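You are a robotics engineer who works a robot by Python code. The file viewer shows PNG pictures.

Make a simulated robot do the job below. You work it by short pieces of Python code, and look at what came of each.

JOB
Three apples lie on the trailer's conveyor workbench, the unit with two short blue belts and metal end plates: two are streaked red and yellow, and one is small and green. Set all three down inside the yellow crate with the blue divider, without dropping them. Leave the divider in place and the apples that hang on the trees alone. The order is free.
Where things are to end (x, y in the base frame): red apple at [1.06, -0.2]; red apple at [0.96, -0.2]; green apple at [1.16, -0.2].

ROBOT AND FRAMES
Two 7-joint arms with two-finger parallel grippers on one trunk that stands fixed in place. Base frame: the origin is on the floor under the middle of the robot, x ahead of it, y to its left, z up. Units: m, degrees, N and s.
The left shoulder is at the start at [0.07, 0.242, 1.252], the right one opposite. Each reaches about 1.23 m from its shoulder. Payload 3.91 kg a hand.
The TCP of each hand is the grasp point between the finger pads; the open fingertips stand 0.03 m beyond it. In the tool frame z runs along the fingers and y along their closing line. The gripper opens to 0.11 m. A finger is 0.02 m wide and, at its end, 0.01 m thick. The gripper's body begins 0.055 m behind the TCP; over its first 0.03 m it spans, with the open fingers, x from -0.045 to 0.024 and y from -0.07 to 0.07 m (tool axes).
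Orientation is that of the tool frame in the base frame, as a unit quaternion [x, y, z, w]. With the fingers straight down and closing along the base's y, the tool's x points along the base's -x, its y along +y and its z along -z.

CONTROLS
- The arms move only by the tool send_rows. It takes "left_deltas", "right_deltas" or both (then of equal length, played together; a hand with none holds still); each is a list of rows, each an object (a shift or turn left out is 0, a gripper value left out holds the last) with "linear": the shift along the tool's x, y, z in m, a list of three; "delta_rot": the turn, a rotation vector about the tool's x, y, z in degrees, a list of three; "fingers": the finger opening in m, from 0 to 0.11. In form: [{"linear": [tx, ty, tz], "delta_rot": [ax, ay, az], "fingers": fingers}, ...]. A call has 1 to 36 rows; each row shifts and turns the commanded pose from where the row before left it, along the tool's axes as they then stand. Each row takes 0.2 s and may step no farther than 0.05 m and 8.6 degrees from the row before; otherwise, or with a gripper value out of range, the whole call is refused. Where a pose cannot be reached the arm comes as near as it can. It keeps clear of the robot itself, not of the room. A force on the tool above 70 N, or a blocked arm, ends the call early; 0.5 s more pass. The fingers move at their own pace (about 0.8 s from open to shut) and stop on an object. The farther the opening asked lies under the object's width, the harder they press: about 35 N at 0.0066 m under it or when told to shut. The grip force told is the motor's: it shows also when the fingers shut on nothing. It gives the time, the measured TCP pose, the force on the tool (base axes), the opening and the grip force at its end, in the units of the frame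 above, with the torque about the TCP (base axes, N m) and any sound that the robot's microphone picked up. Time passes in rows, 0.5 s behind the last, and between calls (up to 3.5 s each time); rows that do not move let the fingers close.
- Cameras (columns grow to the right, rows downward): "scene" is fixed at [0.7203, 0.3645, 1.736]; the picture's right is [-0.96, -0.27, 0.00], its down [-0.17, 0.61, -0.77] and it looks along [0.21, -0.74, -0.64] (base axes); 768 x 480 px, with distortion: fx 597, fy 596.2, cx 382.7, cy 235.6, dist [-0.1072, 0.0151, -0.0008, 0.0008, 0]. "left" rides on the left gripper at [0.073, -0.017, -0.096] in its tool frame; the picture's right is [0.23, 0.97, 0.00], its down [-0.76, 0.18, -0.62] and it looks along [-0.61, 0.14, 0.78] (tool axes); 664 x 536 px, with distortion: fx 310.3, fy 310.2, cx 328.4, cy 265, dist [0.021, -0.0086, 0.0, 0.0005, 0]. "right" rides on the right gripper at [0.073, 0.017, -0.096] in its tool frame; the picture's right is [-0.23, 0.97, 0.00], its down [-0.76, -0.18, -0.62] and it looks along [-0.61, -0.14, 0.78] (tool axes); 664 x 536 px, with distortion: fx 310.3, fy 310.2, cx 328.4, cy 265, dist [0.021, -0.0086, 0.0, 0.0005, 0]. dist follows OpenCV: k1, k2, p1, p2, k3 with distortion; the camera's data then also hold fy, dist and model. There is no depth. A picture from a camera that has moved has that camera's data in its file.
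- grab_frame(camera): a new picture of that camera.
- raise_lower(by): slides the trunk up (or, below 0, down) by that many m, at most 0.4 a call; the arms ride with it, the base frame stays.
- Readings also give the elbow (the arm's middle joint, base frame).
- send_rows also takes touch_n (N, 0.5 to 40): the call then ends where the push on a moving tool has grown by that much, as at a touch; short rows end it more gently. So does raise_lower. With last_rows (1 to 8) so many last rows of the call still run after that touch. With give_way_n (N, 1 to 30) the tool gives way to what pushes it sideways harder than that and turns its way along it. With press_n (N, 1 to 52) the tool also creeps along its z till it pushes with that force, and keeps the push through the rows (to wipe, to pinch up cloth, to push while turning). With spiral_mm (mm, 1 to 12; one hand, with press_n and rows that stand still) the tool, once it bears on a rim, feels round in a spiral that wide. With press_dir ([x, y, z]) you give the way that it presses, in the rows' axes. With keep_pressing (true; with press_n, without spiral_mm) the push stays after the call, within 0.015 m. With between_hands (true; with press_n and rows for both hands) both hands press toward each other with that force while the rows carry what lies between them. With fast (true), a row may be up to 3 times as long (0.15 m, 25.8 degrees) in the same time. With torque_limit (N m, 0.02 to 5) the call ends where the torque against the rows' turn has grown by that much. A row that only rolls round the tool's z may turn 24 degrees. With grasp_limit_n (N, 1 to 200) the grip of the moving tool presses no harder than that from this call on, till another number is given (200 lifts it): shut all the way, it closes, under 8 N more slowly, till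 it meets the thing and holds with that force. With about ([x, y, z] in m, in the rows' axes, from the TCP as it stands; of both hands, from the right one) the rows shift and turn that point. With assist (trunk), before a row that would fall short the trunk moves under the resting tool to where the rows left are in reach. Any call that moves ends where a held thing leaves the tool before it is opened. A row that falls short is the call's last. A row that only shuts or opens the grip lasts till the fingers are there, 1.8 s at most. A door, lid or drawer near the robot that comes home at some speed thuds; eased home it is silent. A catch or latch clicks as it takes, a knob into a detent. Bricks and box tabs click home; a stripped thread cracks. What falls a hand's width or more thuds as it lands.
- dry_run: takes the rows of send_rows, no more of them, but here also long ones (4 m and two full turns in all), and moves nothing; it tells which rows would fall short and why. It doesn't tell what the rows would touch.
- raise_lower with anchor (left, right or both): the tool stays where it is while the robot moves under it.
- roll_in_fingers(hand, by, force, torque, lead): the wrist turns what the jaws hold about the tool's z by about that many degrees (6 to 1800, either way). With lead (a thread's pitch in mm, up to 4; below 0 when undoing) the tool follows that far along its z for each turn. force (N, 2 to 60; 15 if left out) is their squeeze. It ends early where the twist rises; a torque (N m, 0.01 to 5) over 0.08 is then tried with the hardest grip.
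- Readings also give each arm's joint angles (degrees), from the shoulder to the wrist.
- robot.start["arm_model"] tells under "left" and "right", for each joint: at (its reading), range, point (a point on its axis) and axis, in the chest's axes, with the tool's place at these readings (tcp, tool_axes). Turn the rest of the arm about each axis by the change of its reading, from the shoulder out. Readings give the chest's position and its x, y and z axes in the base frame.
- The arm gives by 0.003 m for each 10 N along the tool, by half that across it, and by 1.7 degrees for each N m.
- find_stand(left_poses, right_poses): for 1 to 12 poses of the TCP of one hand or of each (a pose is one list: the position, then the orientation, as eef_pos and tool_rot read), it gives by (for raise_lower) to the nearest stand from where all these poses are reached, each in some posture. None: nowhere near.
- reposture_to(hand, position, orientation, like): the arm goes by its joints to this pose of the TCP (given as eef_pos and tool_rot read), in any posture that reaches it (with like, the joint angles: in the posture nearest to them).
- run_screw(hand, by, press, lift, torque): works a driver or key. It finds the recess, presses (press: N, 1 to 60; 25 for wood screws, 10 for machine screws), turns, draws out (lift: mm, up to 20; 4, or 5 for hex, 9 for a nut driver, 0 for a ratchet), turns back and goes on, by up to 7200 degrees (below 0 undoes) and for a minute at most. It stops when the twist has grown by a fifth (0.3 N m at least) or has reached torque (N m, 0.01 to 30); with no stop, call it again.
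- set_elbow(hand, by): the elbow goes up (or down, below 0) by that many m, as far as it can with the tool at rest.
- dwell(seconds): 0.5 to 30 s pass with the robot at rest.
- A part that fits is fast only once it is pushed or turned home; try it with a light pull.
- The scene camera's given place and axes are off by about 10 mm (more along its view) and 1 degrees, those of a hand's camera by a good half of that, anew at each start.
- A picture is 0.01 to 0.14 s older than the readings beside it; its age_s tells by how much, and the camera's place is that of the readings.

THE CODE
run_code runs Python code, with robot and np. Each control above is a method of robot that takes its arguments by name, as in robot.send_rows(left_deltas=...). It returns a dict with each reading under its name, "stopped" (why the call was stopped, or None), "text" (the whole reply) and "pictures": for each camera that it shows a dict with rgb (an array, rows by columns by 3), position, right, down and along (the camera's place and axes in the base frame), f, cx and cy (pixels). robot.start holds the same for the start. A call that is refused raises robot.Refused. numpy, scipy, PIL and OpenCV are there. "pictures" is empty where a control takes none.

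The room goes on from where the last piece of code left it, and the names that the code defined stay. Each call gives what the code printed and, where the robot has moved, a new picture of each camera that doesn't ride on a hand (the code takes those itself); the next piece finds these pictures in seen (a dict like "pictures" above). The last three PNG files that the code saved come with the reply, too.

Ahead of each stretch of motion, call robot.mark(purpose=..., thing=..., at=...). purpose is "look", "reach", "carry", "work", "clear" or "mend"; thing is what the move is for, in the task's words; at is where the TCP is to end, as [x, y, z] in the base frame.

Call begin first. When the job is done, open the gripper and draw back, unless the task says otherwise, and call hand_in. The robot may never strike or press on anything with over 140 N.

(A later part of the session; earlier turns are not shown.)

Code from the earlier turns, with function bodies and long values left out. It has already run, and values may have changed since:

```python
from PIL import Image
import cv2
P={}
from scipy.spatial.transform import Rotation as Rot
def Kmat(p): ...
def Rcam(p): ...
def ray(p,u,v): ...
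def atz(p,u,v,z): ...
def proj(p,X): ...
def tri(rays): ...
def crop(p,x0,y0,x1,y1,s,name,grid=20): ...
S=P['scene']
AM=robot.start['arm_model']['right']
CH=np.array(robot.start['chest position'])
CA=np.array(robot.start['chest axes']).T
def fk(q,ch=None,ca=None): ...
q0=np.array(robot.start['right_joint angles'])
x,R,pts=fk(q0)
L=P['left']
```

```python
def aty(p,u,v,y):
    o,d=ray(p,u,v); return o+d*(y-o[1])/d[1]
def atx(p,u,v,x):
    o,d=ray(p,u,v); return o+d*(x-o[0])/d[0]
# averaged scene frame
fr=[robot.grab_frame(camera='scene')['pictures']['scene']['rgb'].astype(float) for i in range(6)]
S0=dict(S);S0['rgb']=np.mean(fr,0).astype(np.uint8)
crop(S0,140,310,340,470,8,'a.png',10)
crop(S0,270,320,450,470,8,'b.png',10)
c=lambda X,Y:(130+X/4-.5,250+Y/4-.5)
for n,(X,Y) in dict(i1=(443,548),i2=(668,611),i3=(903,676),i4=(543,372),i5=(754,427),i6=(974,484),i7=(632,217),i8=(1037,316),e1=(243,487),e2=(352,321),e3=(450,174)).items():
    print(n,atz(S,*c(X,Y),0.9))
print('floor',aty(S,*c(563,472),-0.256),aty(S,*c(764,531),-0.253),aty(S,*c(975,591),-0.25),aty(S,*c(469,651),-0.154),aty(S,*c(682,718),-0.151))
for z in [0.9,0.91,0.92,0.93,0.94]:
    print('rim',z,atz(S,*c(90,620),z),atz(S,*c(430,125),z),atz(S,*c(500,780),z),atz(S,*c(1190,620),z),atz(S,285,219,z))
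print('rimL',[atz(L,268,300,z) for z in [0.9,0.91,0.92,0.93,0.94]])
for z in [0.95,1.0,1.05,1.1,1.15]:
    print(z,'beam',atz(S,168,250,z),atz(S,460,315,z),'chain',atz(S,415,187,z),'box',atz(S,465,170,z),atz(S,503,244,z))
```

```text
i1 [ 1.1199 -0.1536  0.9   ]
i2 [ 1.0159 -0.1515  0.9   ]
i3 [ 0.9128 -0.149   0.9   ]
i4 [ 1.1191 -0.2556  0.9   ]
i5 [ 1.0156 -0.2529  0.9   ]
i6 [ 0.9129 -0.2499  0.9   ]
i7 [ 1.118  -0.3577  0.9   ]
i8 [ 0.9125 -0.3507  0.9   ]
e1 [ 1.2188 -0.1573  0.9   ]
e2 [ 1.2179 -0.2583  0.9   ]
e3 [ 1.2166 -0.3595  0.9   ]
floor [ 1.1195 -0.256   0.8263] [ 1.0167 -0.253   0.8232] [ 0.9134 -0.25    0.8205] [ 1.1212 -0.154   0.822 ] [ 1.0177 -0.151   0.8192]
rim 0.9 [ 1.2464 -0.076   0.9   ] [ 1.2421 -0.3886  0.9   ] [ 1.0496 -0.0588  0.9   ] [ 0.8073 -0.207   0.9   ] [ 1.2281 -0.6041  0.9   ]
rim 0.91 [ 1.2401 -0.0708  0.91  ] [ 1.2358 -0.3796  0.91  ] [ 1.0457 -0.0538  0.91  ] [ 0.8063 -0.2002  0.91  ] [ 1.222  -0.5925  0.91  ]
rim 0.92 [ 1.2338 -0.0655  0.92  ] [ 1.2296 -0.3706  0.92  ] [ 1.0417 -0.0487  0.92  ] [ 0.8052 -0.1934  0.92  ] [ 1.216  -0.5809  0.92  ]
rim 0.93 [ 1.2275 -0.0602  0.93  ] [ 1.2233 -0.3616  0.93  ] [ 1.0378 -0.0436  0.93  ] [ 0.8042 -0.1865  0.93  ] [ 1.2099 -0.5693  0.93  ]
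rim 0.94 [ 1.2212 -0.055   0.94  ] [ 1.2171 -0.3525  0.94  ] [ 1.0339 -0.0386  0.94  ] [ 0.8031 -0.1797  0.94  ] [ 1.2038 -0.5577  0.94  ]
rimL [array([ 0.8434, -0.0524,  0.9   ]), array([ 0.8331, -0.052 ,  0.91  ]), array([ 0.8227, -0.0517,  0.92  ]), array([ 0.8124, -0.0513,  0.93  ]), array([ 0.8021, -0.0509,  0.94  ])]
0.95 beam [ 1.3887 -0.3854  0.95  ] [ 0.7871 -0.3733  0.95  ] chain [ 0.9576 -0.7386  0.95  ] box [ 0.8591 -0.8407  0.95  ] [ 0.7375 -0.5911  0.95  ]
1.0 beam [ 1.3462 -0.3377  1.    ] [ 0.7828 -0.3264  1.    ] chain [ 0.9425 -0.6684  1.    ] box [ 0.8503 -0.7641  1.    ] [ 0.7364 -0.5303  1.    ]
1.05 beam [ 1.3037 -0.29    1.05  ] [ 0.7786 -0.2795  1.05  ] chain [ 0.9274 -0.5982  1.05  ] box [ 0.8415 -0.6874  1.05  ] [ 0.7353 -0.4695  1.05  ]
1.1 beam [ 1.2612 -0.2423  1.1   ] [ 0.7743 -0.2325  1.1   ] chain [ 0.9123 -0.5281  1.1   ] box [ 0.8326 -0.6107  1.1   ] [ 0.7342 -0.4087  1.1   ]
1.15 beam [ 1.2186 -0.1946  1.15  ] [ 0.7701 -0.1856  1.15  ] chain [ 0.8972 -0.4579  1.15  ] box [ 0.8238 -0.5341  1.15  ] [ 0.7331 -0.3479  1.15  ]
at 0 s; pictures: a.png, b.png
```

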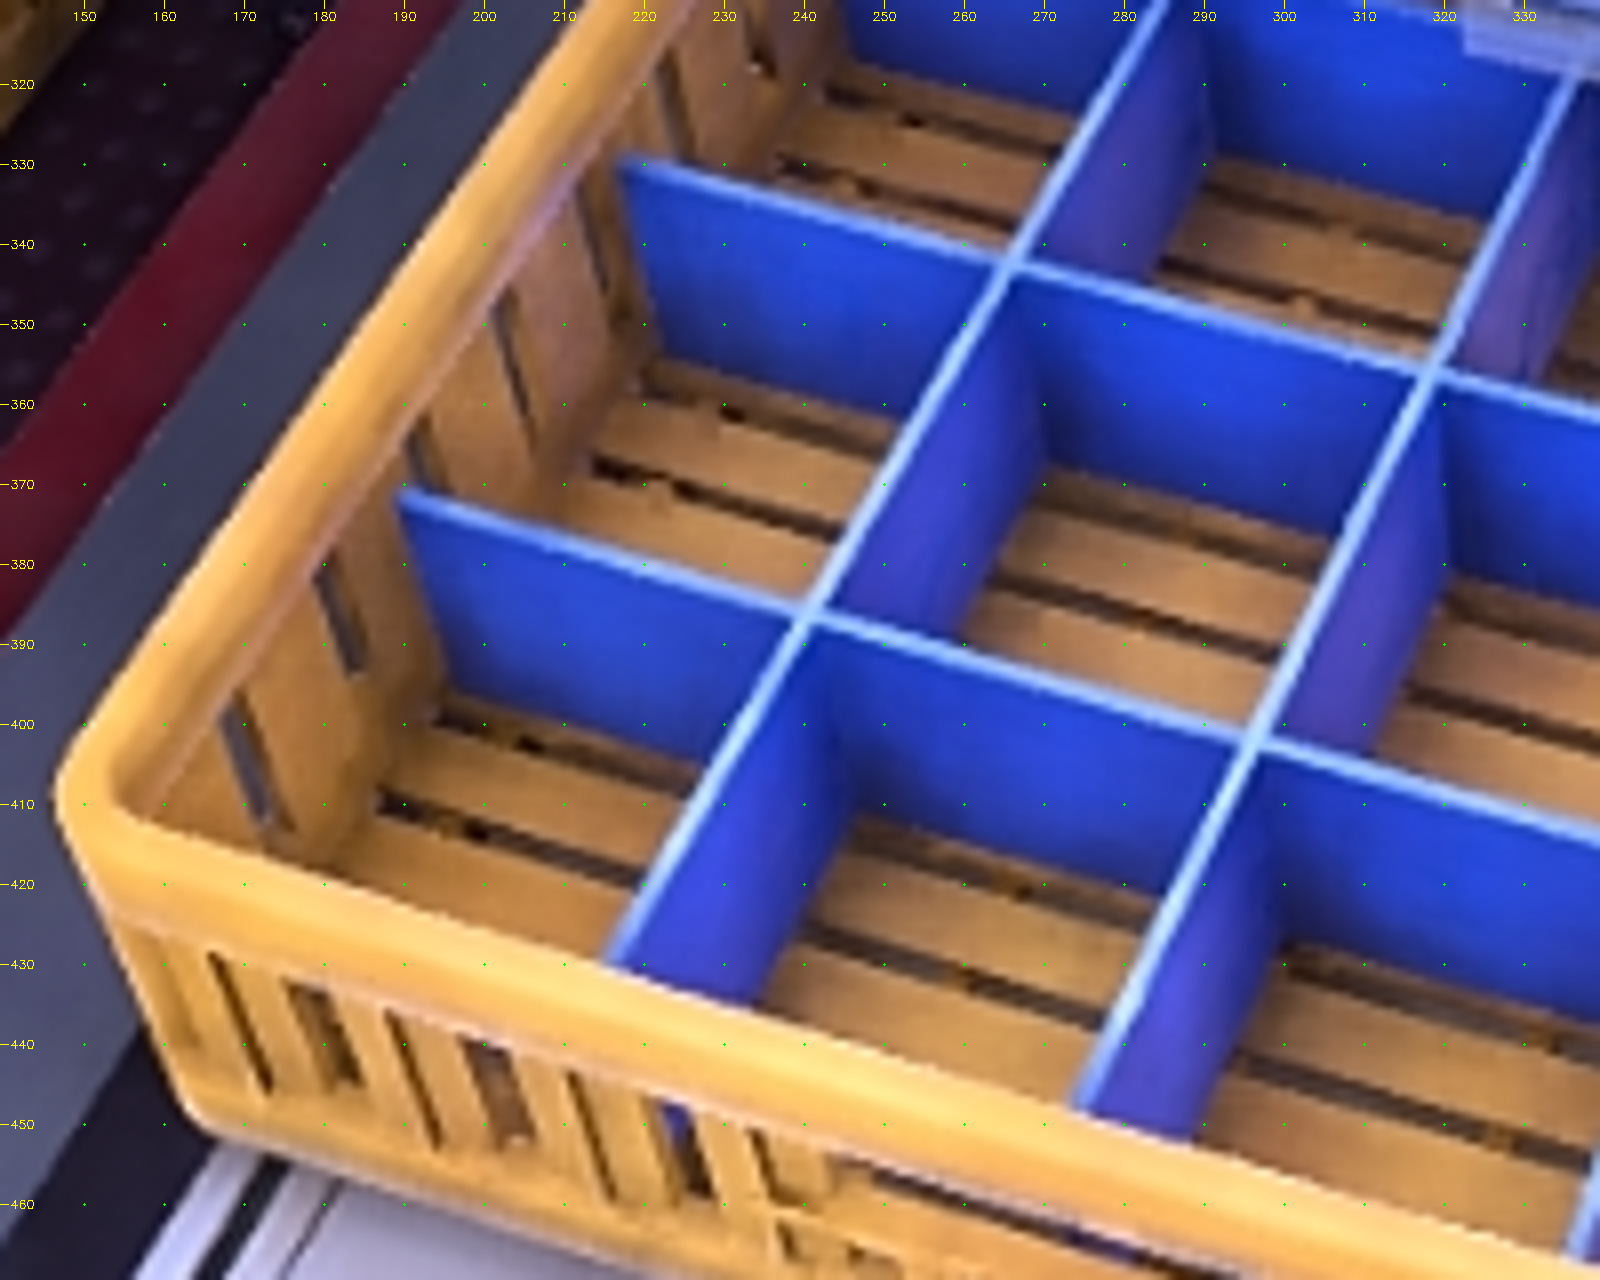

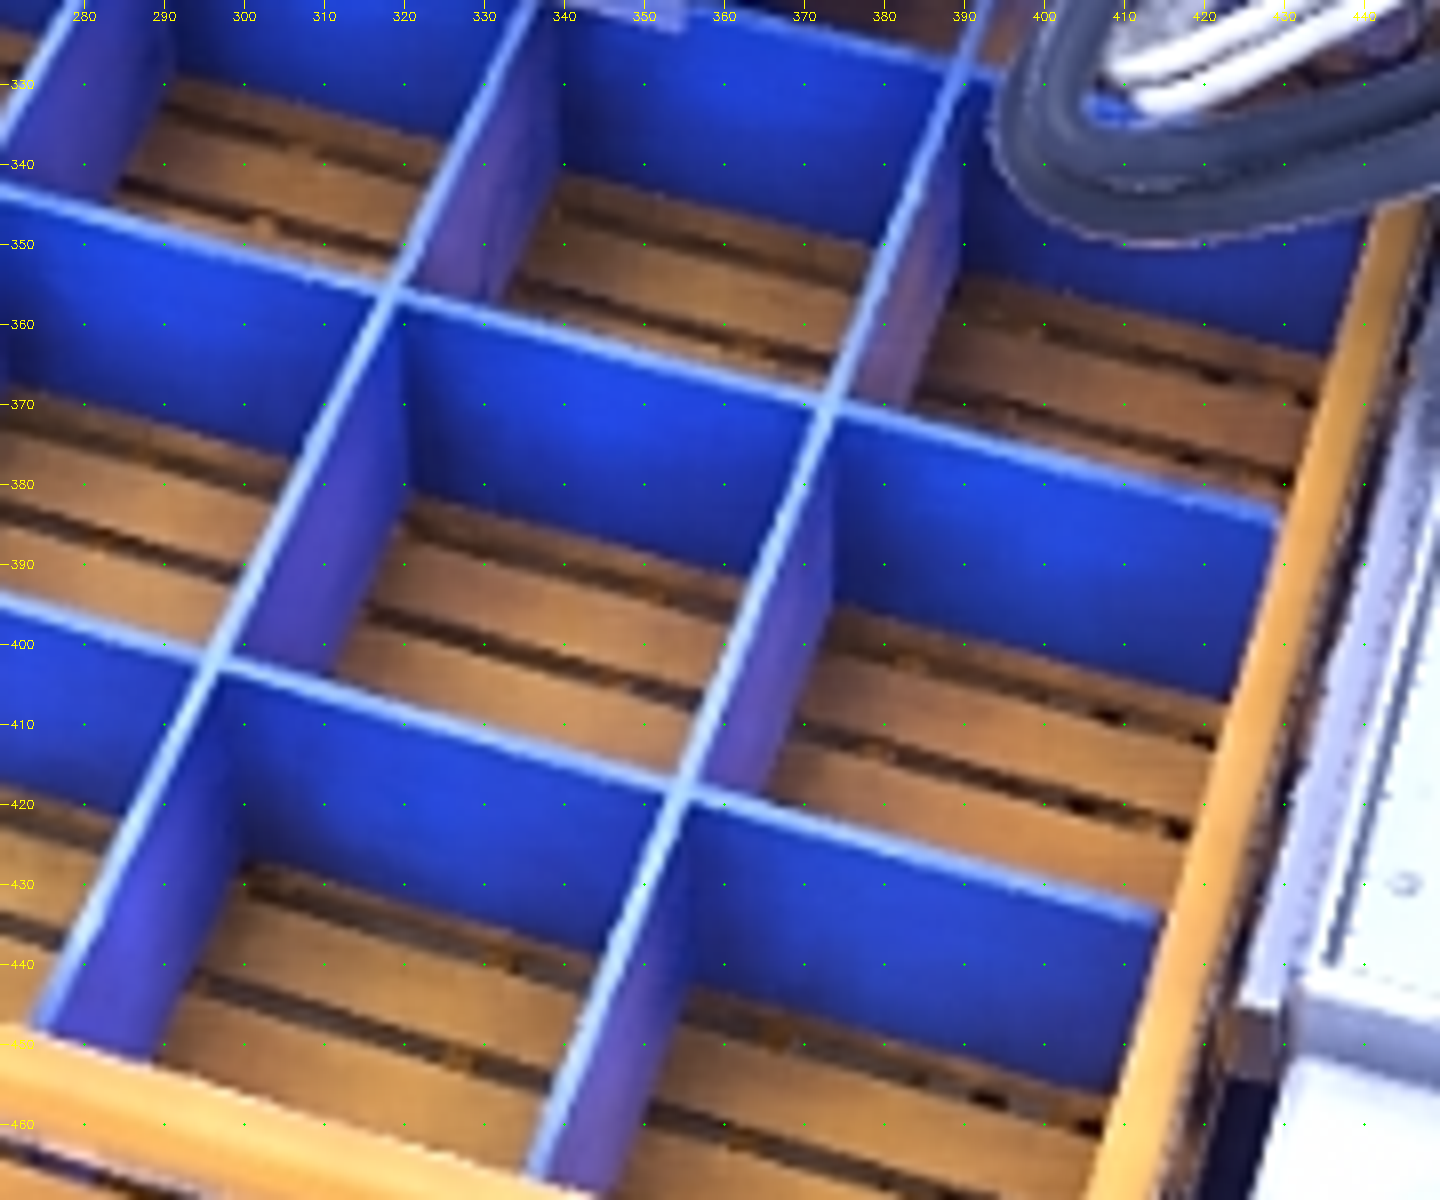

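```python
from scipy.spatial.transform import Slerp
from scipy.interpolate import PchipInterpolator
def ori(yaw,tilt=0,az=None):
    az=yaw if az is None else az
    y=np.radians(yaw);a=np.radians(az)
    R0=Rot.from_matrix(np.array([[np.cos(y),np.sin(y),0],[np.sin(y),-np.cos(y),0],[0,0,-1]]).T)
    return Rot.from_rotvec(np.radians(tilt)*np.array([np.sin(a),-np.cos(a),0]))*R0
last=robot.start
def cur(): return np.array(last['right_eef_pos'],float),Rot.from_quat(last['right_tool_rot'])
def path(wps,start=None,v=0.04,w=7.0,smooth=0.12,ramp=3):
    p0,R0=start or cur()
    Ps=np.array([p0]+[np.array(a,float) for a,b in wps]);Rs=Rot.concatenate([R0]+[b for a,b in wps])
    seg=[max(np.linalg.norm(Ps[i+1]-Ps[i])/v,np.degrees((Rs[i].inv()*Rs[i+1]).magnitude())/w,1e-3) for i in range(len(Ps)-1)]
    s=np.r_[0,np.cumsum(seg)];T=s[-1]
    n=1
    while True:
        k=np.arange(n);sp=np.minimum(1,np.minimum((k+1)/(ramp+.0),(n-k)/(ramp+.0)))
        if sp.sum()>=T:break
        n+=1
    u=np.cumsum(sp)/sp.sum()*T;sl=Slerp(s,Rs);out=[]
    for t in u:
        t=min(t,T);h=min(smooth*10,t,T-t);tt=np.clip(np.linspace(t-h,t+h,15),0,T)
        out.append((np.array([np.interp(tt,s,Ps[:,j]).mean() for j in range(3)]),sl(tt).mean()))
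    return [(p0,R0)]+out
def rows_of(ps,fingers=None):
    rows=[]
    for (pa,Ra),(pb,Rb) in zip(ps[:-1],ps[1:]):
        rows.append({'linear':Ra.inv().apply(pb-pa).tolist(),'delta_rot':np.degrees((Ra.inv()*Rb).as_rotvec()).tolist()})
    if fingers is not None: rows[0]['fingers']=fingers
    return rows
def show(r):
    R=Rot.from_quat(r['right_tool_rot']).as_matrix()
    print('stopped:',r['stopped'],'t',r['time'])
    for k in ['right_eef_pos','right_force','right_ft_torque','right_finger_gap','right_gripper_force','right_joint angles','right_elbow','left_eef_pos','chest position']: print(' ',k,r.get(k))
    print('  x',R[:,0],'z',R[:,2])
    for l in r['text'].split('\n'):
        if not l.startswith(('left_','right_','time','chest','trunk')):print('  >',l)
def send(rows,**kw):
    global last
    last=robot.send_rows(right_deltas=rows,**kw);show(last);return last
def grab(c,n=4):
    ps=[robot.grab_frame(camera=c)['pictures'][c] for i in range(n)]
    p=dict(ps[-1]);p['rgb']=np.mean([a['rgb'].astype(float) for a in ps],0).astype(np.uint8);return p
def save(p,name,s=2):
    im=Image.fromarray(p['rgb']);im.resize((im.width*s,im.height*s),Image.LANCZOS).save(name)
ps=path([([0.78,-0.90,1.15],ori(-45,22))])
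print(len(ps))
print(robot.dry_run(right_deltas=rows_of(ps))['text'])
def pose(p,R): return list(map(float,p))+R.as_quat().tolist()
for nm,p,Rs in [('green',[0.865,-1.0,0.96],[ori(-45,t) for t in (15,20,25,30,35)]),('red1',[1.11,-0.675,0.96],[ori(-22,t) for t in (20,25,30,35,40)]),('cell',[1.155,-0.2,0.87],[ori(0,t) for t in (10,14,17,20,25)])]:
    for R in Rs:
        r=robot.find_stand(right_poses=[pose(p,R)]);print(nm,r['text'])
```

```text
23
every row is in reach
green by: None
green by: None
green by: None
green by: None
green by: -0.1
red1 by: None
red1 by: None
red1 by: None
red1 by: None
red1 by: None
cell by: None
cell by: None
cell by: None
cell by: None
cell by: None
at 0 s; pictures: scene
```

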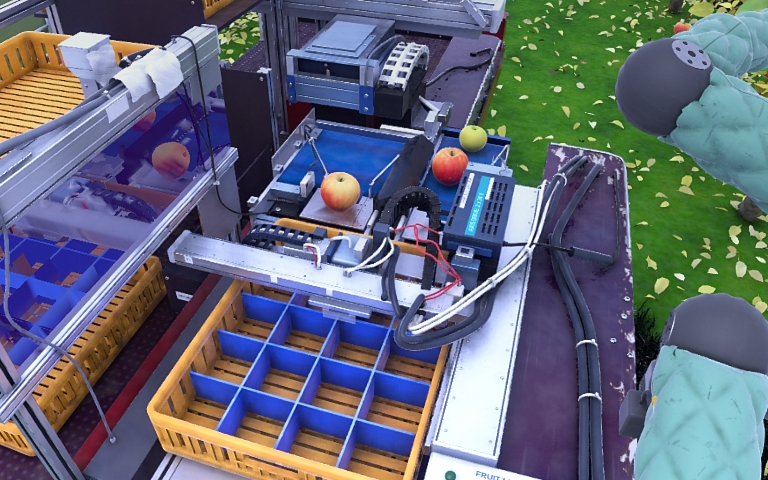

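```python
SH=np.array([0.07,-0.2422,1.2515])
def wd(p,R,dz=0): return np.linalg.norm(np.array(p)-0.19*R.as_matrix()[:,2]-SH-[0,0,dz])
def dry(wps):
    return robot.dry_run(right_deltas=rows_of([cur()]+[(np.array(a,float),b) for a,b in wps]))['text']
H=([0.78,-0.90,1.15],ori(-45,22));print(wd(*H))
for t in (25,30,35,40):
    w=([0.865,-1.0,0.96],ori(-45,t));print('green',t,wd(*w),dry([H,w]))
for t in (30,35,40,45,50):
    w=([1.11,-0.675,0.96],ori(-22,t));print('red1',t,wd(*w),dry([H,w]))
for t in (17,20,25,30,35,40):
    w=([1.155,-0.2,0.87],ori(0,t));print('cell',t,wd(*w),dry([H,([1.05,-0.2,1.15],ori(0,t)),w]))
```

```text
0.8998682978850192
green 25 1.0250043268493558 every row is in reach
green 30 1.0113403621708017 every row is in reach
green 35 0.9986503823765555 every row is in reach
green 40 0.9870702943370517 every row is in reach
red1 30 1.039250824859246 every row is in reach
red1 35 1.0265190419323362 every row is in reach
red1 40 1.0148888858891516 every row is in reach
red1 45 1.004488570798649 every row is in reach
red1 50 0.9954369377685727 every row is in reach
cell 17 1.0495083304437627 right hand would fall short: row 2, 3 (row 2: the arm would meet the robot's body; short by 0.057 m and 4.0 degrees; the last pose is in reach with the trunk moved by -0.05 m; with assist the robot looks for a place from which the rows are in reach)
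cell 20 1.040867880987541 right hand would fall short: row 2, 3 (row 2: the arm would meet the robot's body; short by 0.079 m and 5.0 degrees; another posture of the arm reaches the last pose; with assist the robot looks for a place from which the rows are in reach)
cell 25 1.0271392996072182 right hand would fall short: row 2, 3 (row 2: the arm would meet the robot's body; short by 0.113 m and 7.0 degrees; another posture of the arm reaches the last pose; with assist the robot looks for a place from which the rows are in reach)
cell 30 1.0143719175989494 right hand would fall short: row 2, 3 (row 2: the arm would meet the robot's body; short by 0.125 m and 8.0 degrees; another posture of the arm reaches the last pose; with assist the robot looks for a place from which the rows are in reach)
cell 35 1.0027013779944098 right hand would fall short: row 2, 3 (row 2: the arm would meet the robot's body; short by 0.138 m and 9.0 degrees; another posture of the arm reaches the last pose; with assist the robot looks for a place from which the rows are in reach)
cell 40 0.9922566682100361 right hand would fall short: row 2, 3 (row 2: the arm would meet the robot's body; short by 0.151 m and 10.0 degrees; another posture of the arm reaches the last pose; with assist the robot looks for a place from which the rows are in reach)
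at 0 s; pictures: scene
```

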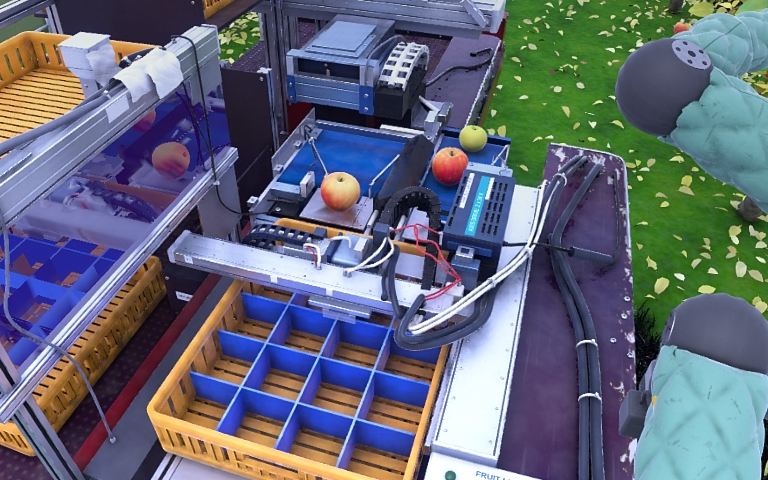

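```python
L0=(np.array(robot.start['left_eef_pos']),Rot.from_quat(robot.start['left_tool_rot']))
def dry2(wps,Lw):
    rr=rows_of([cur()]+[(np.array(a,float),b) for a,b in wps])
    lr=rows_of([L0,(np.array(Lw[0]),Lw[1])])+[{'linear':[0,0,0]}]*(len(rr)-1)
    return robot.dry_run(right_deltas=rr,left_deltas=lr)['text']
for Lw in [([0.62,0.12,1.17],ori(195)),([0.64,0.17,1.17],ori(200)),([0.66,0.22,1.17],ori(205))]:
    print(Lw[0])
    for t in (17,20):
        w=([1.155,-0.2,0.87],ori(0,t));print(' cell',t,wd(*w),dry2([H,([1.1,-0.2,1.15],ori(0,t)),w],Lw))
    for yw in (-45,45):
        w=([0.96,-0.2,0.87],ori(yw,0));print(' cell.96',yw,wd(*w),dry2([H,([0.96,-0.2,1.2],ori(yw,0)),w],Lw))
print(atz(S,750,215,0),atz(S,675,10,0))
```

```text
[0.62, 0.12, 1.17]
 cell 17 1.0495083304437627 right hand would fall short: row 3 (row 3: the arm is stretched; short by 0.024 m and 0.0 degrees; the last pose is in reach with the trunk moved by -0.05 m; with assist the robot looks for a place from which the rows are in reach)
 cell 20 1.040867880987541 every row is in reach
 cell.96 -45 0.911346854935046 right hand would fall short: row 2, 3 (row 2: the arm would meet the robot's body; short by 0.118 m and 4.0 degrees; another posture of the arm reaches the last pose; with assist the robot looks for a place from which the rows are in reach)
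 cell.96 45 0.911346854935046 right hand would fall short: row 2, 3 (row 2: the arm would meet the robot's body; short by 0.113 m and 14.0 degrees; another posture of the arm reaches the last pose; with assist the robot looks for a place from which the rows are in reach)
[0.64, 0.17, 1.17]
 cell 17 1.0495083304437627 right hand would fall short: row 3 (row 3: the arm is stretched; short by 0.024 m and 0.0 degrees; the last pose is in reach with the trunk moved by -0.05 m; with assist the robot looks for a place from which the rows are in reach)
 cell 20 1.040867880987541 every row is in reach
 cell.96 -45 0.911346854935046 right hand would fall short: row 2, 3 (row 2: the arm would meet the robot's body; short by 0.118 m and 4.0 degrees; another posture of the arm reaches the last pose; with assist the robot looks for a place from which the rows are in reach)
 cell.96 45 0.911346854935046 right hand would fall short: row 2, 3 (row 2: the arm would meet the robot's body; short by 0.113 m and 14.0 degrees; another posture of the arm reaches the last pose; with assist the robot looks for a place from which the rows are in reach)
[0.66, 0.22, 1.17]
 cell 17 1.0495083304437627 right hand would fall short: row 3 (row 3: the arm is stretched; short by 0.024 m and 0.0 degrees; the last pose is in reach with the trunk moved by -0.05 m; with assist the robot looks for a place from which the rows are in reach)
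 cell 20 1.040867880987541 every row is in reach
 cell.96 -45 0.911346854935046 right hand would fall short: row 2, 3 (row 2: the arm would meet the robot's body; short by 0.118 m and 4.0 degrees; another posture of the arm reaches the last pose; with assist the robot looks for a place from which the rows are in reach)
 cell.96 45 0.911346854935046 right hand would fall short: row 2, 3 (row 2: the arm would meet the robot's body; short by 0.113 m and 14.0 degrees; another posture of the arm reaches the last pose; with assist the robot looks for a place from which the rows are in reach)
[-0.4155 -2.3081  0.    ] [-0.3748 -5.4772  0.    ]
at 0 s; pictures: scene
```

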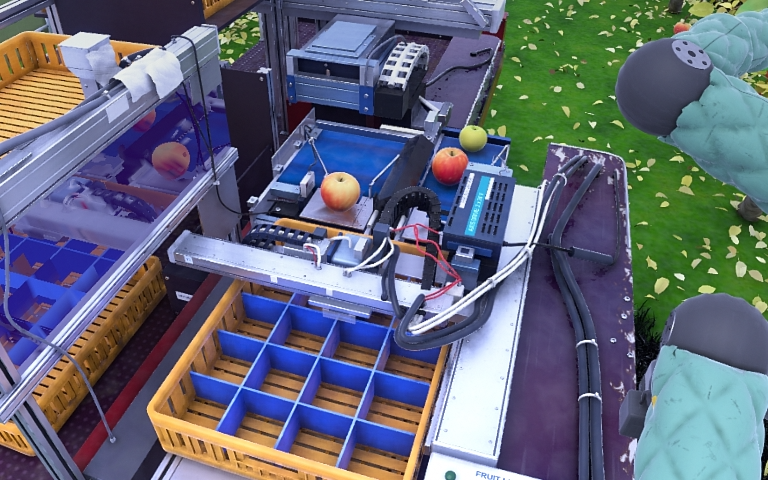

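```python
OFF=np.array(robot.start['right_eef_pos'])-fk(q0)[0]
LIM=np.array(AM['range'])
def ik(q,p,R,dz=0,it=30,fix=None):
    q=np.array(q,float);ch=CH+OFF+[0,0,dz]
    for _ in range(it):
        x,Rt,_p=fk(q,ch);e=np.r_[np.array(p)-x,0.3*(R*Rot.from_matrix(Rt).inv()).as_rotvec()]
        if np.linalg.norm(e)<1e-4:break
        J=np.zeros((6,7))
        for i in range(7):
            if i==fix: continue
            qq=q.copy();qq[i]+=.1;x2,R2,_p=fk(qq,ch);J[:,i]=np.r_[x2-x,0.3*Rot.from_matrix(R2@np.linalg.inv(Rt)).as_rotvec()]/np.radians(.1)
        q+=np.clip(np.degrees(J.T@np.linalg.solve(J@J.T+1e-4*np.eye(6),e)),-10,10)
    return q,np.linalg.norm(e),fk(q,ch)[2][3]
q=q0.copy()
pp=path([H,([0.96,-0.2,1.2],ori(-45,0))])
for i,(p,R) in enumerate(pp):
    q,e,el=ik(q,p,R)
    if i%3==0:print(i,p,q.round(0),el)
Rq=Rot.from_rotvec([0,-np.radians(40),0])
up=lambda w:(SH+Rq.apply(np.array(w[0])-SH),Rq*w[1])
print(dry([H,up(H),up(([0.96,-0.2,1.2],ori(-45,0)))]))
print(dry([H,([1.1,-0.2,1.15],ori(0,20)),([1.155,-0.2,0.87],ori(0,20))]))
for x in (1.06,1.03,1.0,0.98,0.96):
    print(x,dry([H,([1.0,-0.6,1.15],ori(-30,0)),([1.06,-0.2,1.15],ori(-45,0)),([x,-0.2,1.0],ori(-45,0)),([x,-0.2,0.87],ori(-45,0))]))
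```

```text
0 [ 0.2618 -0.7629  1.234 ] [108.  10.  77. 121.  69.  89.  47.] [ 0.5779 -0.3748  1.4203]
3 [ 0.3145 -0.7768  1.2255] [107.   7.  80. 118.  72.  86.  40.] [ 0.5871 -0.3463  1.4126]
6 [ 0.3936 -0.7978  1.2126] [106.   4.  83. 113.  75.  82.  28.] [ 0.5958 -0.3158  1.4015]
9 [ 0.4726 -0.8187  1.1998] [105.   2.  87. 107.  79.  78.  16.] [ 0.6008 -0.2995  1.3911]
12 [ 0.5517 -0.8396  1.187 ] [104.   2.  89. 100.  82.  75.   3.] [ 0.6036 -0.297   1.3813]
15 [ 0.6307 -0.8605  1.1742] [103.   3.  92.  92.  86.  72. -11.] [ 0.6049 -0.3079  1.3714]
18 [ 0.7098 -0.8814  1.1614] [102.   5.  94.  82.  88.  70. -25.] [ 0.6039 -0.3323  1.3602]
21 [ 0.7803 -0.8792  1.1522] [102.   7.  96.  73.  89.  69. -36.] [ 0.6034 -0.3466  1.3501]
24 [ 0.8127 -0.7727  1.1591] [102.  -3.  96.  79.  87.  72. -32.] [ 0.612  -0.2568  1.3556]
27 [ 0.8422 -0.6582  1.1673] [102. -12.  96.  83.  84.  75. -26.] [ 0.6059 -0.1671  1.3583]
30 [ 0.8716 -0.5436  1.1755] [103. -21.  96.  84.  81.  79. -18.] [ 0.5884 -0.0895  1.3585]
33 [ 0.9011 -0.4291  1.1836] [103. -28.  97.  83.  79.  84. -10.] [ 0.565  -0.0269  1.3575]
36 [ 0.9305 -0.3145  1.1918] [104. -33.  98.  78.  79.  88.   0.] [0.5421 0.0188 1.3563]
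39 [ 0.9567 -0.2127  1.1991] [104. -36.  99.  72.  79.  93.  10.] [0.5268 0.0441 1.3556]
right hand would fall short: row 3 (row 3: the arm would meet the robot's body; short by 0.154 m and 4.0 degrees; another posture of the arm reaches the last pose; with assist the robot looks for a place from which the rows are in reach)
right hand would fall short: row 3 (row 3: the arm would meet the other arm; short by 0.195 m and 0.0 degrees; another posture of the arm reaches the last pose; with assist the robot looks for a place from which the rows are in reach)
1.06 right hand would fall short: row 4, 5 (row 4: the arm would meet the other arm; short by 0.049 m and 0.0 degrees; another posture of the arm reaches the last pose; with assist the robot looks for a place from which the rows are in reach)
1.03 right hand would fall short: row 4, 5 (row 4: the arm would meet the other arm; short by 0.061 m and 0.0 degrees; another posture of the arm reaches the last pose; with assist the robot looks for a place from which the rows are in reach)
1.0 right hand would fall short: row 4, 5 (row 4: the arm would meet the other arm; short by 0.079 m and 0.0 degrees; another posture of the arm reaches the last pose; with assist the robot looks for a place from which the rows are in reach)
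0.98 right hand would fall short: row 4, 5 (row 4: the arm would meet the other arm; short by 0.084 m and 0.0 degrees; another posture of the arm reaches the last pose; with assist the robot looks for a place from which the rows are in reach)
0.96 right hand would fall short: row 4, 5 (row 4: the arm would meet the other arm; short by 0.089 m and 0.0 degrees; another posture of the arm reaches the last pose; with assist the robot looks for a place from which the rows are in reach)
at 0 s; pictures: scene
```

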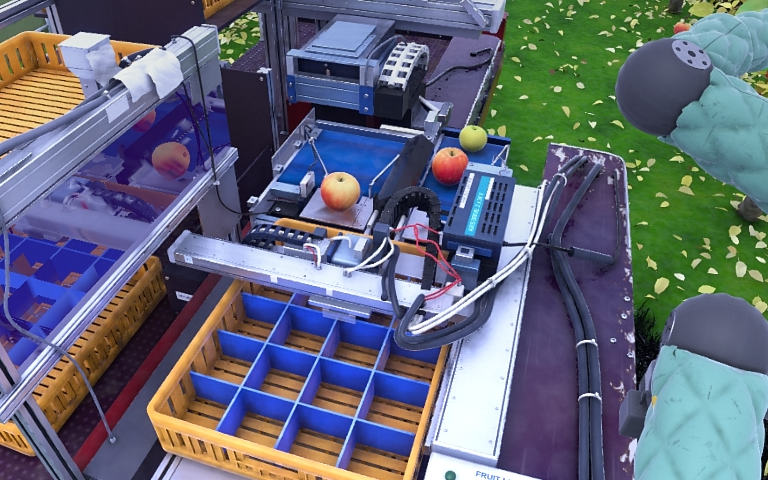

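```python
Lw=([0.64,0.17,1.17],ori(200))
for x in (1.06,1.03,1.0,0.98,0.96):
    print(x,dry2([H,([1.0,-0.6,1.15],ori(-30,0)),([1.06,-0.2,1.15],ori(-45,0)),([x,-0.2,1.0],ori(-45,0)),([x,-0.2,0.87],ori(-45,0))],Lw))
for dz in (0,0.1,0.2):
  for z in (0.97,0.87):
    for q3 in (100,120,135,145):
        print(dz,z,q3,*[np.round(a,2) for a in ik([105,-20,q3,60,60,90,0],[0.96,-0.2,z],ori(-45),dz,60,fix=2)])
print('elbow out')
for w in [H,([0.865,-1.0,0.96],ori(-45,27)),([1.11,-0.675,0.96],ori(-22,33)),([1.155,-0.2,0.87],ori(0,22)),([0.96,-0.2,0.87],ori(-45)),([0.96,-0.2,0.87],ori(45))]:
    for g in ([95,50,-100,50,-80,80,0],[95,50,-100,50,100,-80,170]):
        print(w[0],*[np.round(a,2) for a in ik(g,w[0],w[1],0,80,fix=2)])
```

```text
1.06 every row is in reach
1.03 every row is in reach
1.0 every row is in reach
0.98 right hand would fall short: row 4, 5 (row 4: the arm would meet the robot's body; short by 0.044 m and 0.0 degrees; another posture of the arm reaches the last pose; with assist the robot looks for a place from which the rows are in reach)
0.96 right hand would fall short: row 4, 5 (row 4: the arm would meet the robot's body; short by 0.087 m and 0.0 degrees; another posture of the arm reaches the last pose; with assist the robot looks for a place from which the rows are in reach)
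0 0.97 100 [ 89.97 -37.03 100.    72.18  86.94  80.47  10.08] 0.0 [0.53 0.05 1.24]
0 0.97 120 [100.79 -33.82 120.    72.19  73.32  70.49  11.87] 0.0 [0.54 0.03 1.32]
0 0.97 135 [107.96 -29.12 135.    72.18  61.12  62.82  15.38] 0.0 [ 0.55 -0.    1.37]
0 0.97 145 [112.01 -24.82 145.    72.18  51.36  57.79  19.25] 0.0 [ 0.56 -0.04  1.41]
0 0.87 100 [ 83.39 -35.45 100.    68.91  90.12  75.18  11.02] 0.0 [0.54 0.04 1.19]
0 0.87 120 [ 93.77 -32.3  120.    68.91  75.98  65.35  12.29] 0.0 [0.56 0.02 1.26]
0 0.87 135 [100.62 -27.75 135.    68.91  63.3   57.78  15.48] 0.0 [ 0.57 -0.02  1.31]
0 0.87 145 [104.46 -23.61 145.    68.91  53.13  52.83  19.21] 0.0 [ 0.58 -0.05  1.34]
0.1 0.97 100 [ 83.39 -35.45 100.    68.91  90.12  75.18  11.02] 0.0 [0.54 0.04 1.29]
0.1 0.97 120 [ 93.77 -32.3  120.    68.91  75.98  65.35  12.29] 0.0 [0.56 0.02 1.36]
0.1 0.97 135 [100.62 -27.75 135.    68.91  63.3   57.78  15.48] 0.0 [ 0.57 -0.02  1.41]
0.1 0.97 145 [104.46 -23.61 145.    68.91  53.13  52.83  19.21] 0.0 [ 0.58 -0.05  1.44]
0.1 0.87 100 [ 76.9  -32.57 100.    62.98  92.38  69.86  13.16] 0.0 [0.54 0.02 1.23]
0.1 0.87 120 [ 86.45 -29.59 120.    62.98  77.35  60.5   14.09] 0.0 [ 0.57 -0.01  1.3 ]
0.1 0.87 135 [ 92.72 -25.32 135.    62.98  63.95  53.35  17.08] 0.0 [ 0.58 -0.04  1.34]
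0.1 0.87 145 [ 96.22 -21.49 145.    62.99  53.32  48.75  20.69] 0.0 [ 0.59 -0.07  1.37]
0.2 0.97 100 [ 76.9  -32.57 100.    62.98  92.38  69.86  13.16] 0.0 [0.54 0.02 1.33]
0.2 0.97 120 [ 86.45 -29.59 120.    62.98  77.35  60.5   14.09] 0.0 [ 0.57 -0.01  1.4 ]
0.2 0.97 135 [ 92.72 -25.32 135.    62.98  63.95  53.35  17.08] 0.0 [ 0.58 -0.04  1.44]
0.2 0.97 145 [ 96.22 -21.49 145.    62.99  53.32  48.75  20.69] 0.0 [ 0.59 -0.07  1.47]
0.2 0.87 100 [ 70.55 -28.1  100.    53.72  93.11  64.51  17.12] 0.0 [ 0.55 -0.02  1.28]
0.2 0.87 120 [ 78.77 -25.41 120.    53.7   76.69  56.1   18.  ] 0.0 [ 0.57 -0.04  1.33]
0.2 0.87 135 [ 84.11 -21.65 135.    53.7   62.31  49.85  20.92] 0.0 [ 0.59 -0.07  1.37]
0.2 0.87 145 [ 87.07 -18.33 145.    53.7   51.18  45.94  24.39] 0.0 [ 0.6  -0.1   1.39]
elbow out
[0.78, -0.9, 1.15] [ 104.5    76.51 -100.     70.9  -102.17   77.95   40.04] 0.0 [ 0.24 -0.76  1.28]
[0.78, -0.9, 1.15] [ 104.51   76.5  -100.     70.87   77.84  -77.94  220.02] 0.0 [ 0.24 -0.76  1.28]
[0.865, -1.0, 0.96] [  84.93   61.12 -100.     37.23  -91.09   54.35   24.89] 0.0 [ 0.37 -0.7   1.22]
[0.865, -1.0, 0.96] [  84.94   61.1  -100.     37.17   88.93  -54.35  204.85] 0.0 [ 0.37 -0.7   1.22]
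[1.11, -0.675, 0.96] [  85.05   37.78 -100.     32.15  -92.48   48.37   21.13] 0.0 [ 0.53 -0.55  1.2 ]
[1.11, -0.675, 0.96] [  85.06   37.75 -100.     32.08   87.56  -48.37  201.08] 0.0 [ 0.53 -0.55  1.2 ]
[1.155, -0.2, 0.87] [  81.13   11.68 -100.     30.04  -92.33   55.89   21.79] 0.0 [ 0.61 -0.32  1.16]
[1.155, -0.2, 0.87] [  81.14   11.65 -100.     29.97   87.7   -55.89  201.74] 0.0 [ 0.61 -0.32  1.16]
[0.96, -0.2, 0.87] [  83.4    29.67 -100.     68.9   -90.64   75.57   84.8 ] 0.0 [ 0.56 -0.48  1.18]
[0.96, -0.2, 0.87] [  83.4    29.66 -100.     68.86   89.37  -75.56  264.78] 0.0 [ 0.56 -0.48  1.18]
[0.96, -0.2, 0.87] [  83.4    29.68 -100.     68.92  -90.64   75.57   -5.19] 0.0 [ 0.56 -0.48  1.18]
[0.96, -0.2, 0.87] [  83.4    29.66 -100.     68.88   89.36  -75.56  174.79] 0.0 [ 0.56 -0.48  1.18]
at 0 s; pictures: scene
```

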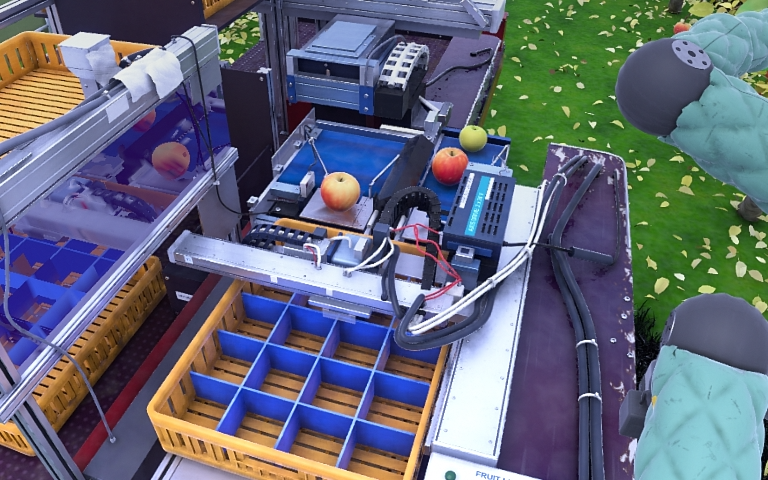

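```python
H=([0.82,-0.93,1.16],ori(-45,22))
ps=path([H],v=0.042,w=7.5);n=len(ps)-1
Lw=(np.array([0.64,0.19,1.17]),ori(200))
sl=Slerp([0,1],Rot.concatenate([L0[1],Lw[1]]))
us=[(lambda t:t*t*(3-2*t))(i/n) for i in range(n+1)]
lr=rows_of([(L0[0]+(Lw[0]-L0[0])*u,sl(u)) for u in us])
rr=rows_of(ps)
t=robot.dry_run(right_deltas=rr,left_deltas=lr)['text'];print(n,t)
if 'every row' in t:
    robot.mark(purpose='reach',thing='green apple',at=H[0])
    send(rr,left_deltas=lr)
    R1=grab('right');S1=grab('scene');L1=grab('left');save(R1,'a.png');save(S1,'b.png');save(L1,'c.png',1)
```

```text
21 every row is in reach
stopped: None t 5.5
  right_eef_pos [0.8222, -0.9302, 1.1628]
  right_force [-0.5, -0.6, 0.1]
  right_ft_torque [-0.03, 0.01, -0.02]
  right_finger_gap 0.1102
  right_gripper_force 0.0
  right_joint angles [101.1, 14.3, 94.3, 59.1, 88.5, 70.1, -30.1]
  right_elbow [0.5776, -0.4119, 1.3443]
  left_eef_pos [0.6395, 0.1922, 1.1687]
  chest position [0.0131, -0.0019, 1.2481]
  x [ 0.6585 -0.6535  0.3733] z [ 0.2656 -0.2623 -0.9277]
  > left joints allow a turn about the tool's z of: [260.0, -80.0]
  > right joints allow a turn about the tool's z of: [200.0, -140.0]
at 5 s; pictures: scene, a.png, b.png, c.png
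```

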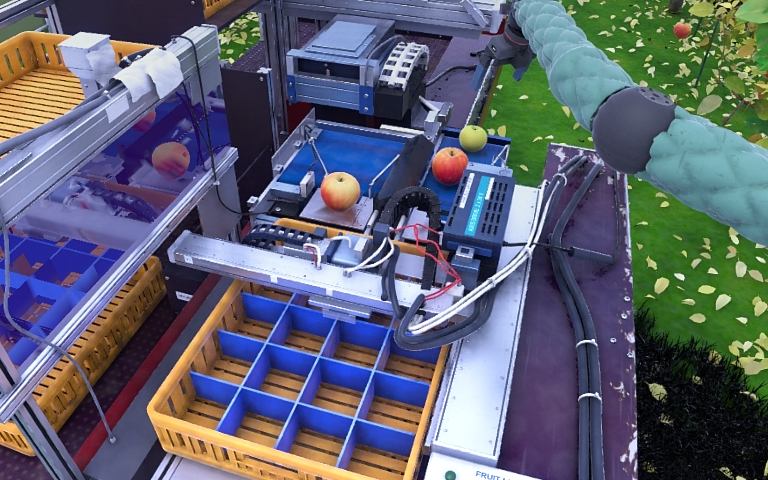

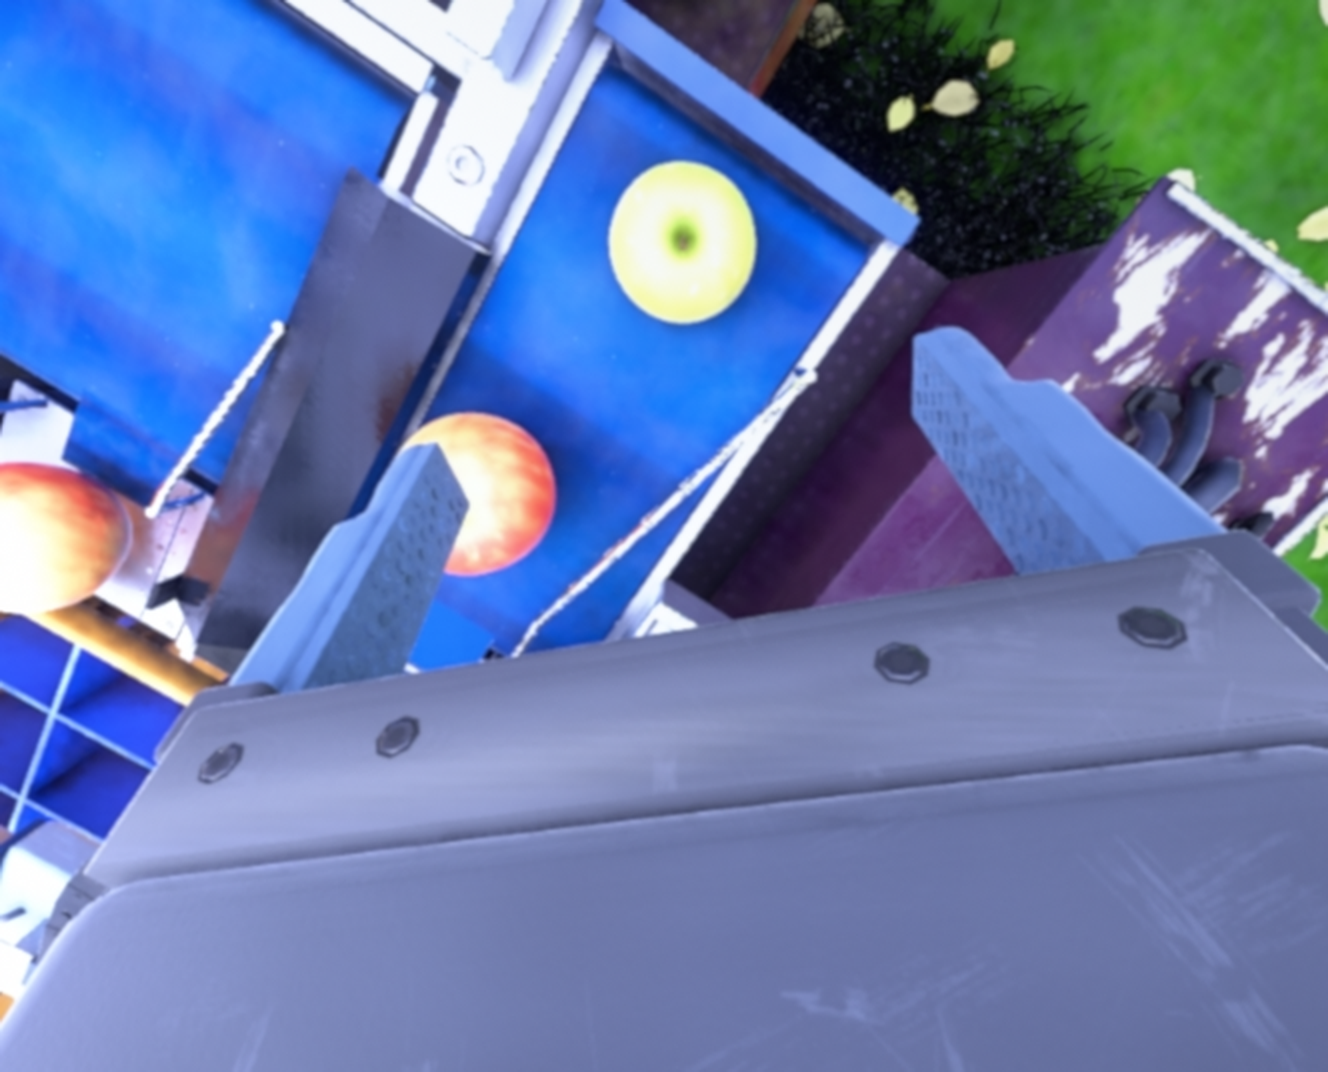

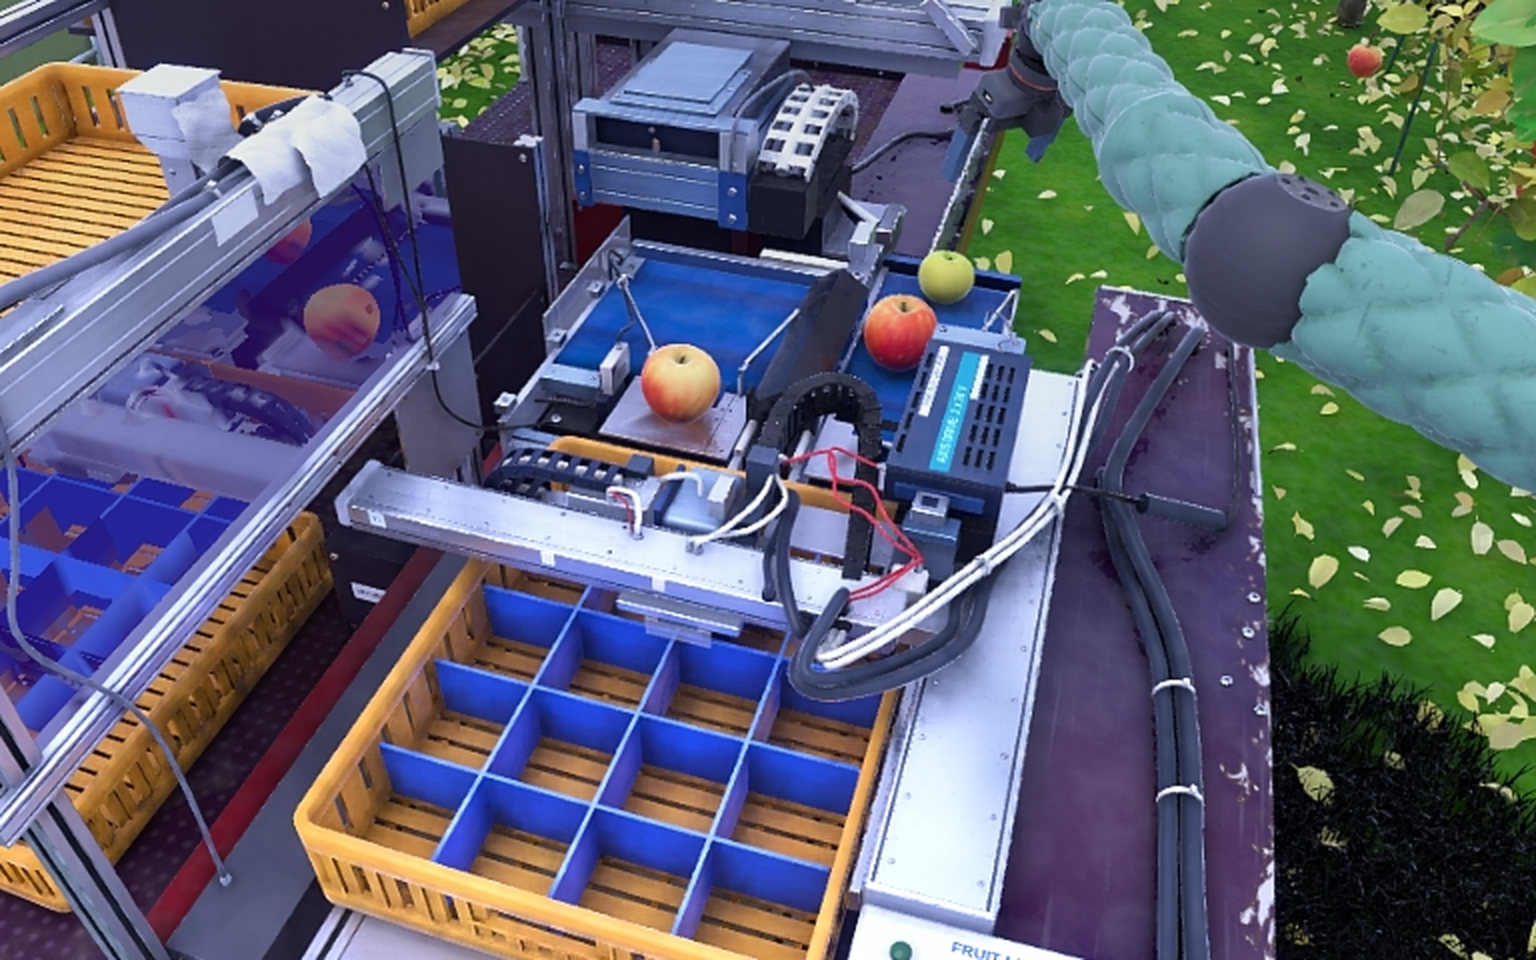

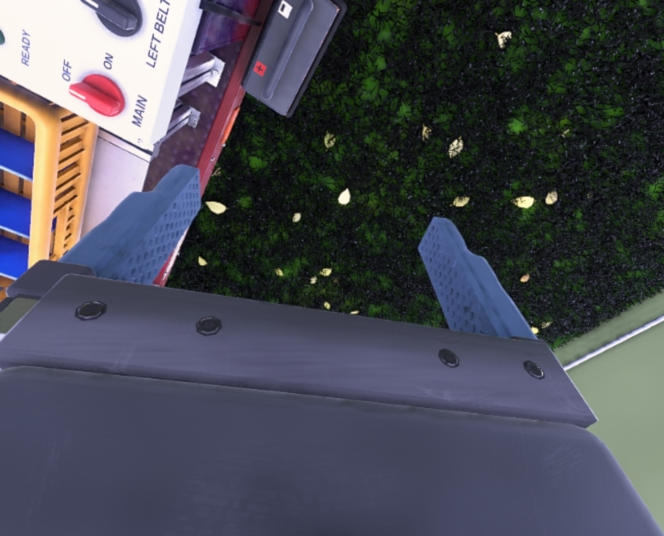

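```python
T1=cur()
def cone(p,pts):
    D=np.array([ray(p,u,v)[1] for u,v in pts]);a=np.linalg.lstsq(D,np.ones(len(D)),rcond=None)[0]
    n=np.linalg.norm(a);return (np.array(p['position']),a/n),np.sqrt(1-1/n**2)
h=lambda L:[(u/2-.25,v/2-.25) for u,v in L]
cb=lambda L:[(230+u/5-.5,90+v/5-.5) for u,v in L]
sil={'green':(h([(609,243),(683,161),(756,241),(683,324),(631,184),(735,184)]),cb([(1146,240),(1287,240),(1217,175),(1217,309)])),
'red2':(h([(470,412),(556,492),(470,576),(405,442),(532,436),(530,552)]),cb([(1010,378),(1102,285),(1193,360),(1100,478)])),
'red1':(h([(20,462),(128,535),(25,614),(100,485),(95,590)]),cb([(454,505),(652,505),(552,409),(552,607)]))}
A={}
for k,(a,b) in sil.items():
    ra,sa=cone(R1,a);rb,sb=cone(S,b);X,e=tri([ra,rb]);A[k]=X
    print(k,X,np.round(e,4),'dia',2*sa*np.linalg.norm(X-ra[0]),2*sb*np.linalg.norm(X-rb[0]))
for k,a,b in [('endbar',(903,243),(1403,250)),('wirepost',(808,376),(1386,277)),('wire1 tip',(277,327),(845,326)),('wire1 knee',(152,512),(707,472)),('black far',(490,250),(1020,268)),('black far2',(380,185),(955,222)),('bolt',(465,163),(995,236)),('gstem',(683,238),(1225,195))]:
    print(k,tri([ray(R1,*h([a])[0]),ray(S,*cb([b])[0])]))
def overlay(p,T,gap):
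    q=dict(p);pts=np.array([[x,s*gap/2,z] for s in(-1,1) for x in(-.01,.01) for z in (0.03,0,-0.03)])
    return proj(p,T[0]+T[1].apply(pts))
print(overlay(R1,T1,.11)*2);print(overlay(S1,T1,.11))
crop(S1,455,10,555,110,12,'a.png',10)
crop(L1,0,0,160,300,4,'b.png',20)
```

```text
green [ 0.8661 -0.9899  0.9538] [0.0014 0.0014] dia 0.06989058706142384 0.07050678587745425
red2 [ 0.8936 -0.8281  0.9631] [0.0006 0.0006] dia 0.08670031900084428 0.08950173058778958
red1 [ 1.1059 -0.6541  0.9638] [0.0042 0.0042] dia 0.08823815840940413 0.08809932654096889
endbar (array([ 0.7749, -1.0527,  0.9284]), [0.0028213073839610464, 0.002821307383960764])
wirepost (array([ 0.7788, -0.9747,  0.956 ]), [0.0031031527626856235, 0.0031031527626859145])
wire1 tip (array([ 1.0233, -0.8462,  0.9597]), [0.002223067870400676, 0.002223067870400621])
wire1 knee (array([ 1.0507, -0.7085,  0.958 ]), [0.004032981466559949, 0.004032981466559841])
black far (array([ 0.9524, -0.9378,  0.9509]), [0.004956514102941123, 0.004956514102941005])
black far2 (array([ 0.9924, -0.9359,  0.9755]), [0.0011375757906872698, 0.0011375757906872995])
bolt (array([ 0.9753, -0.9647,  0.9528]), [0.0007801982470488337, 0.0007801982470486446])
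gstem (array([ 0.8644, -0.9907,  0.9814]), [0.0014903038835841023, 0.0014903038835838312])
[[ 452.1828  512.98  ]
 [ 416.2283  596.5238]
 [ 364.6038  715.9814]
 [ 415.5077  446.3613]
 [ 368.9512  525.4149]
 [ 299.7021  642.4717]
 [ 898.8792  425.2347]
 [ 947.0683  502.4303]
 [1019.6162  618.0293]
 [ 899.9729  342.2466]
 [ 953.753   410.0282]
 [1038.4896  516.225 ]]
[[474.0999  91.1257]
 [478.2161  81.7085]
 [482.4769  71.9564]
 [469.5845  84.9814]
 [473.5926  75.5154]
 [477.7404  65.7159]
 [511.8389  81.3597]
 [516.4531  72.1152]
 [521.2201  62.5577]
 [507.2615  75.4644]
 [511.7677  66.1761]
 [516.422   56.576 ]]
at 5 s; pictures: a.png, b.png
```

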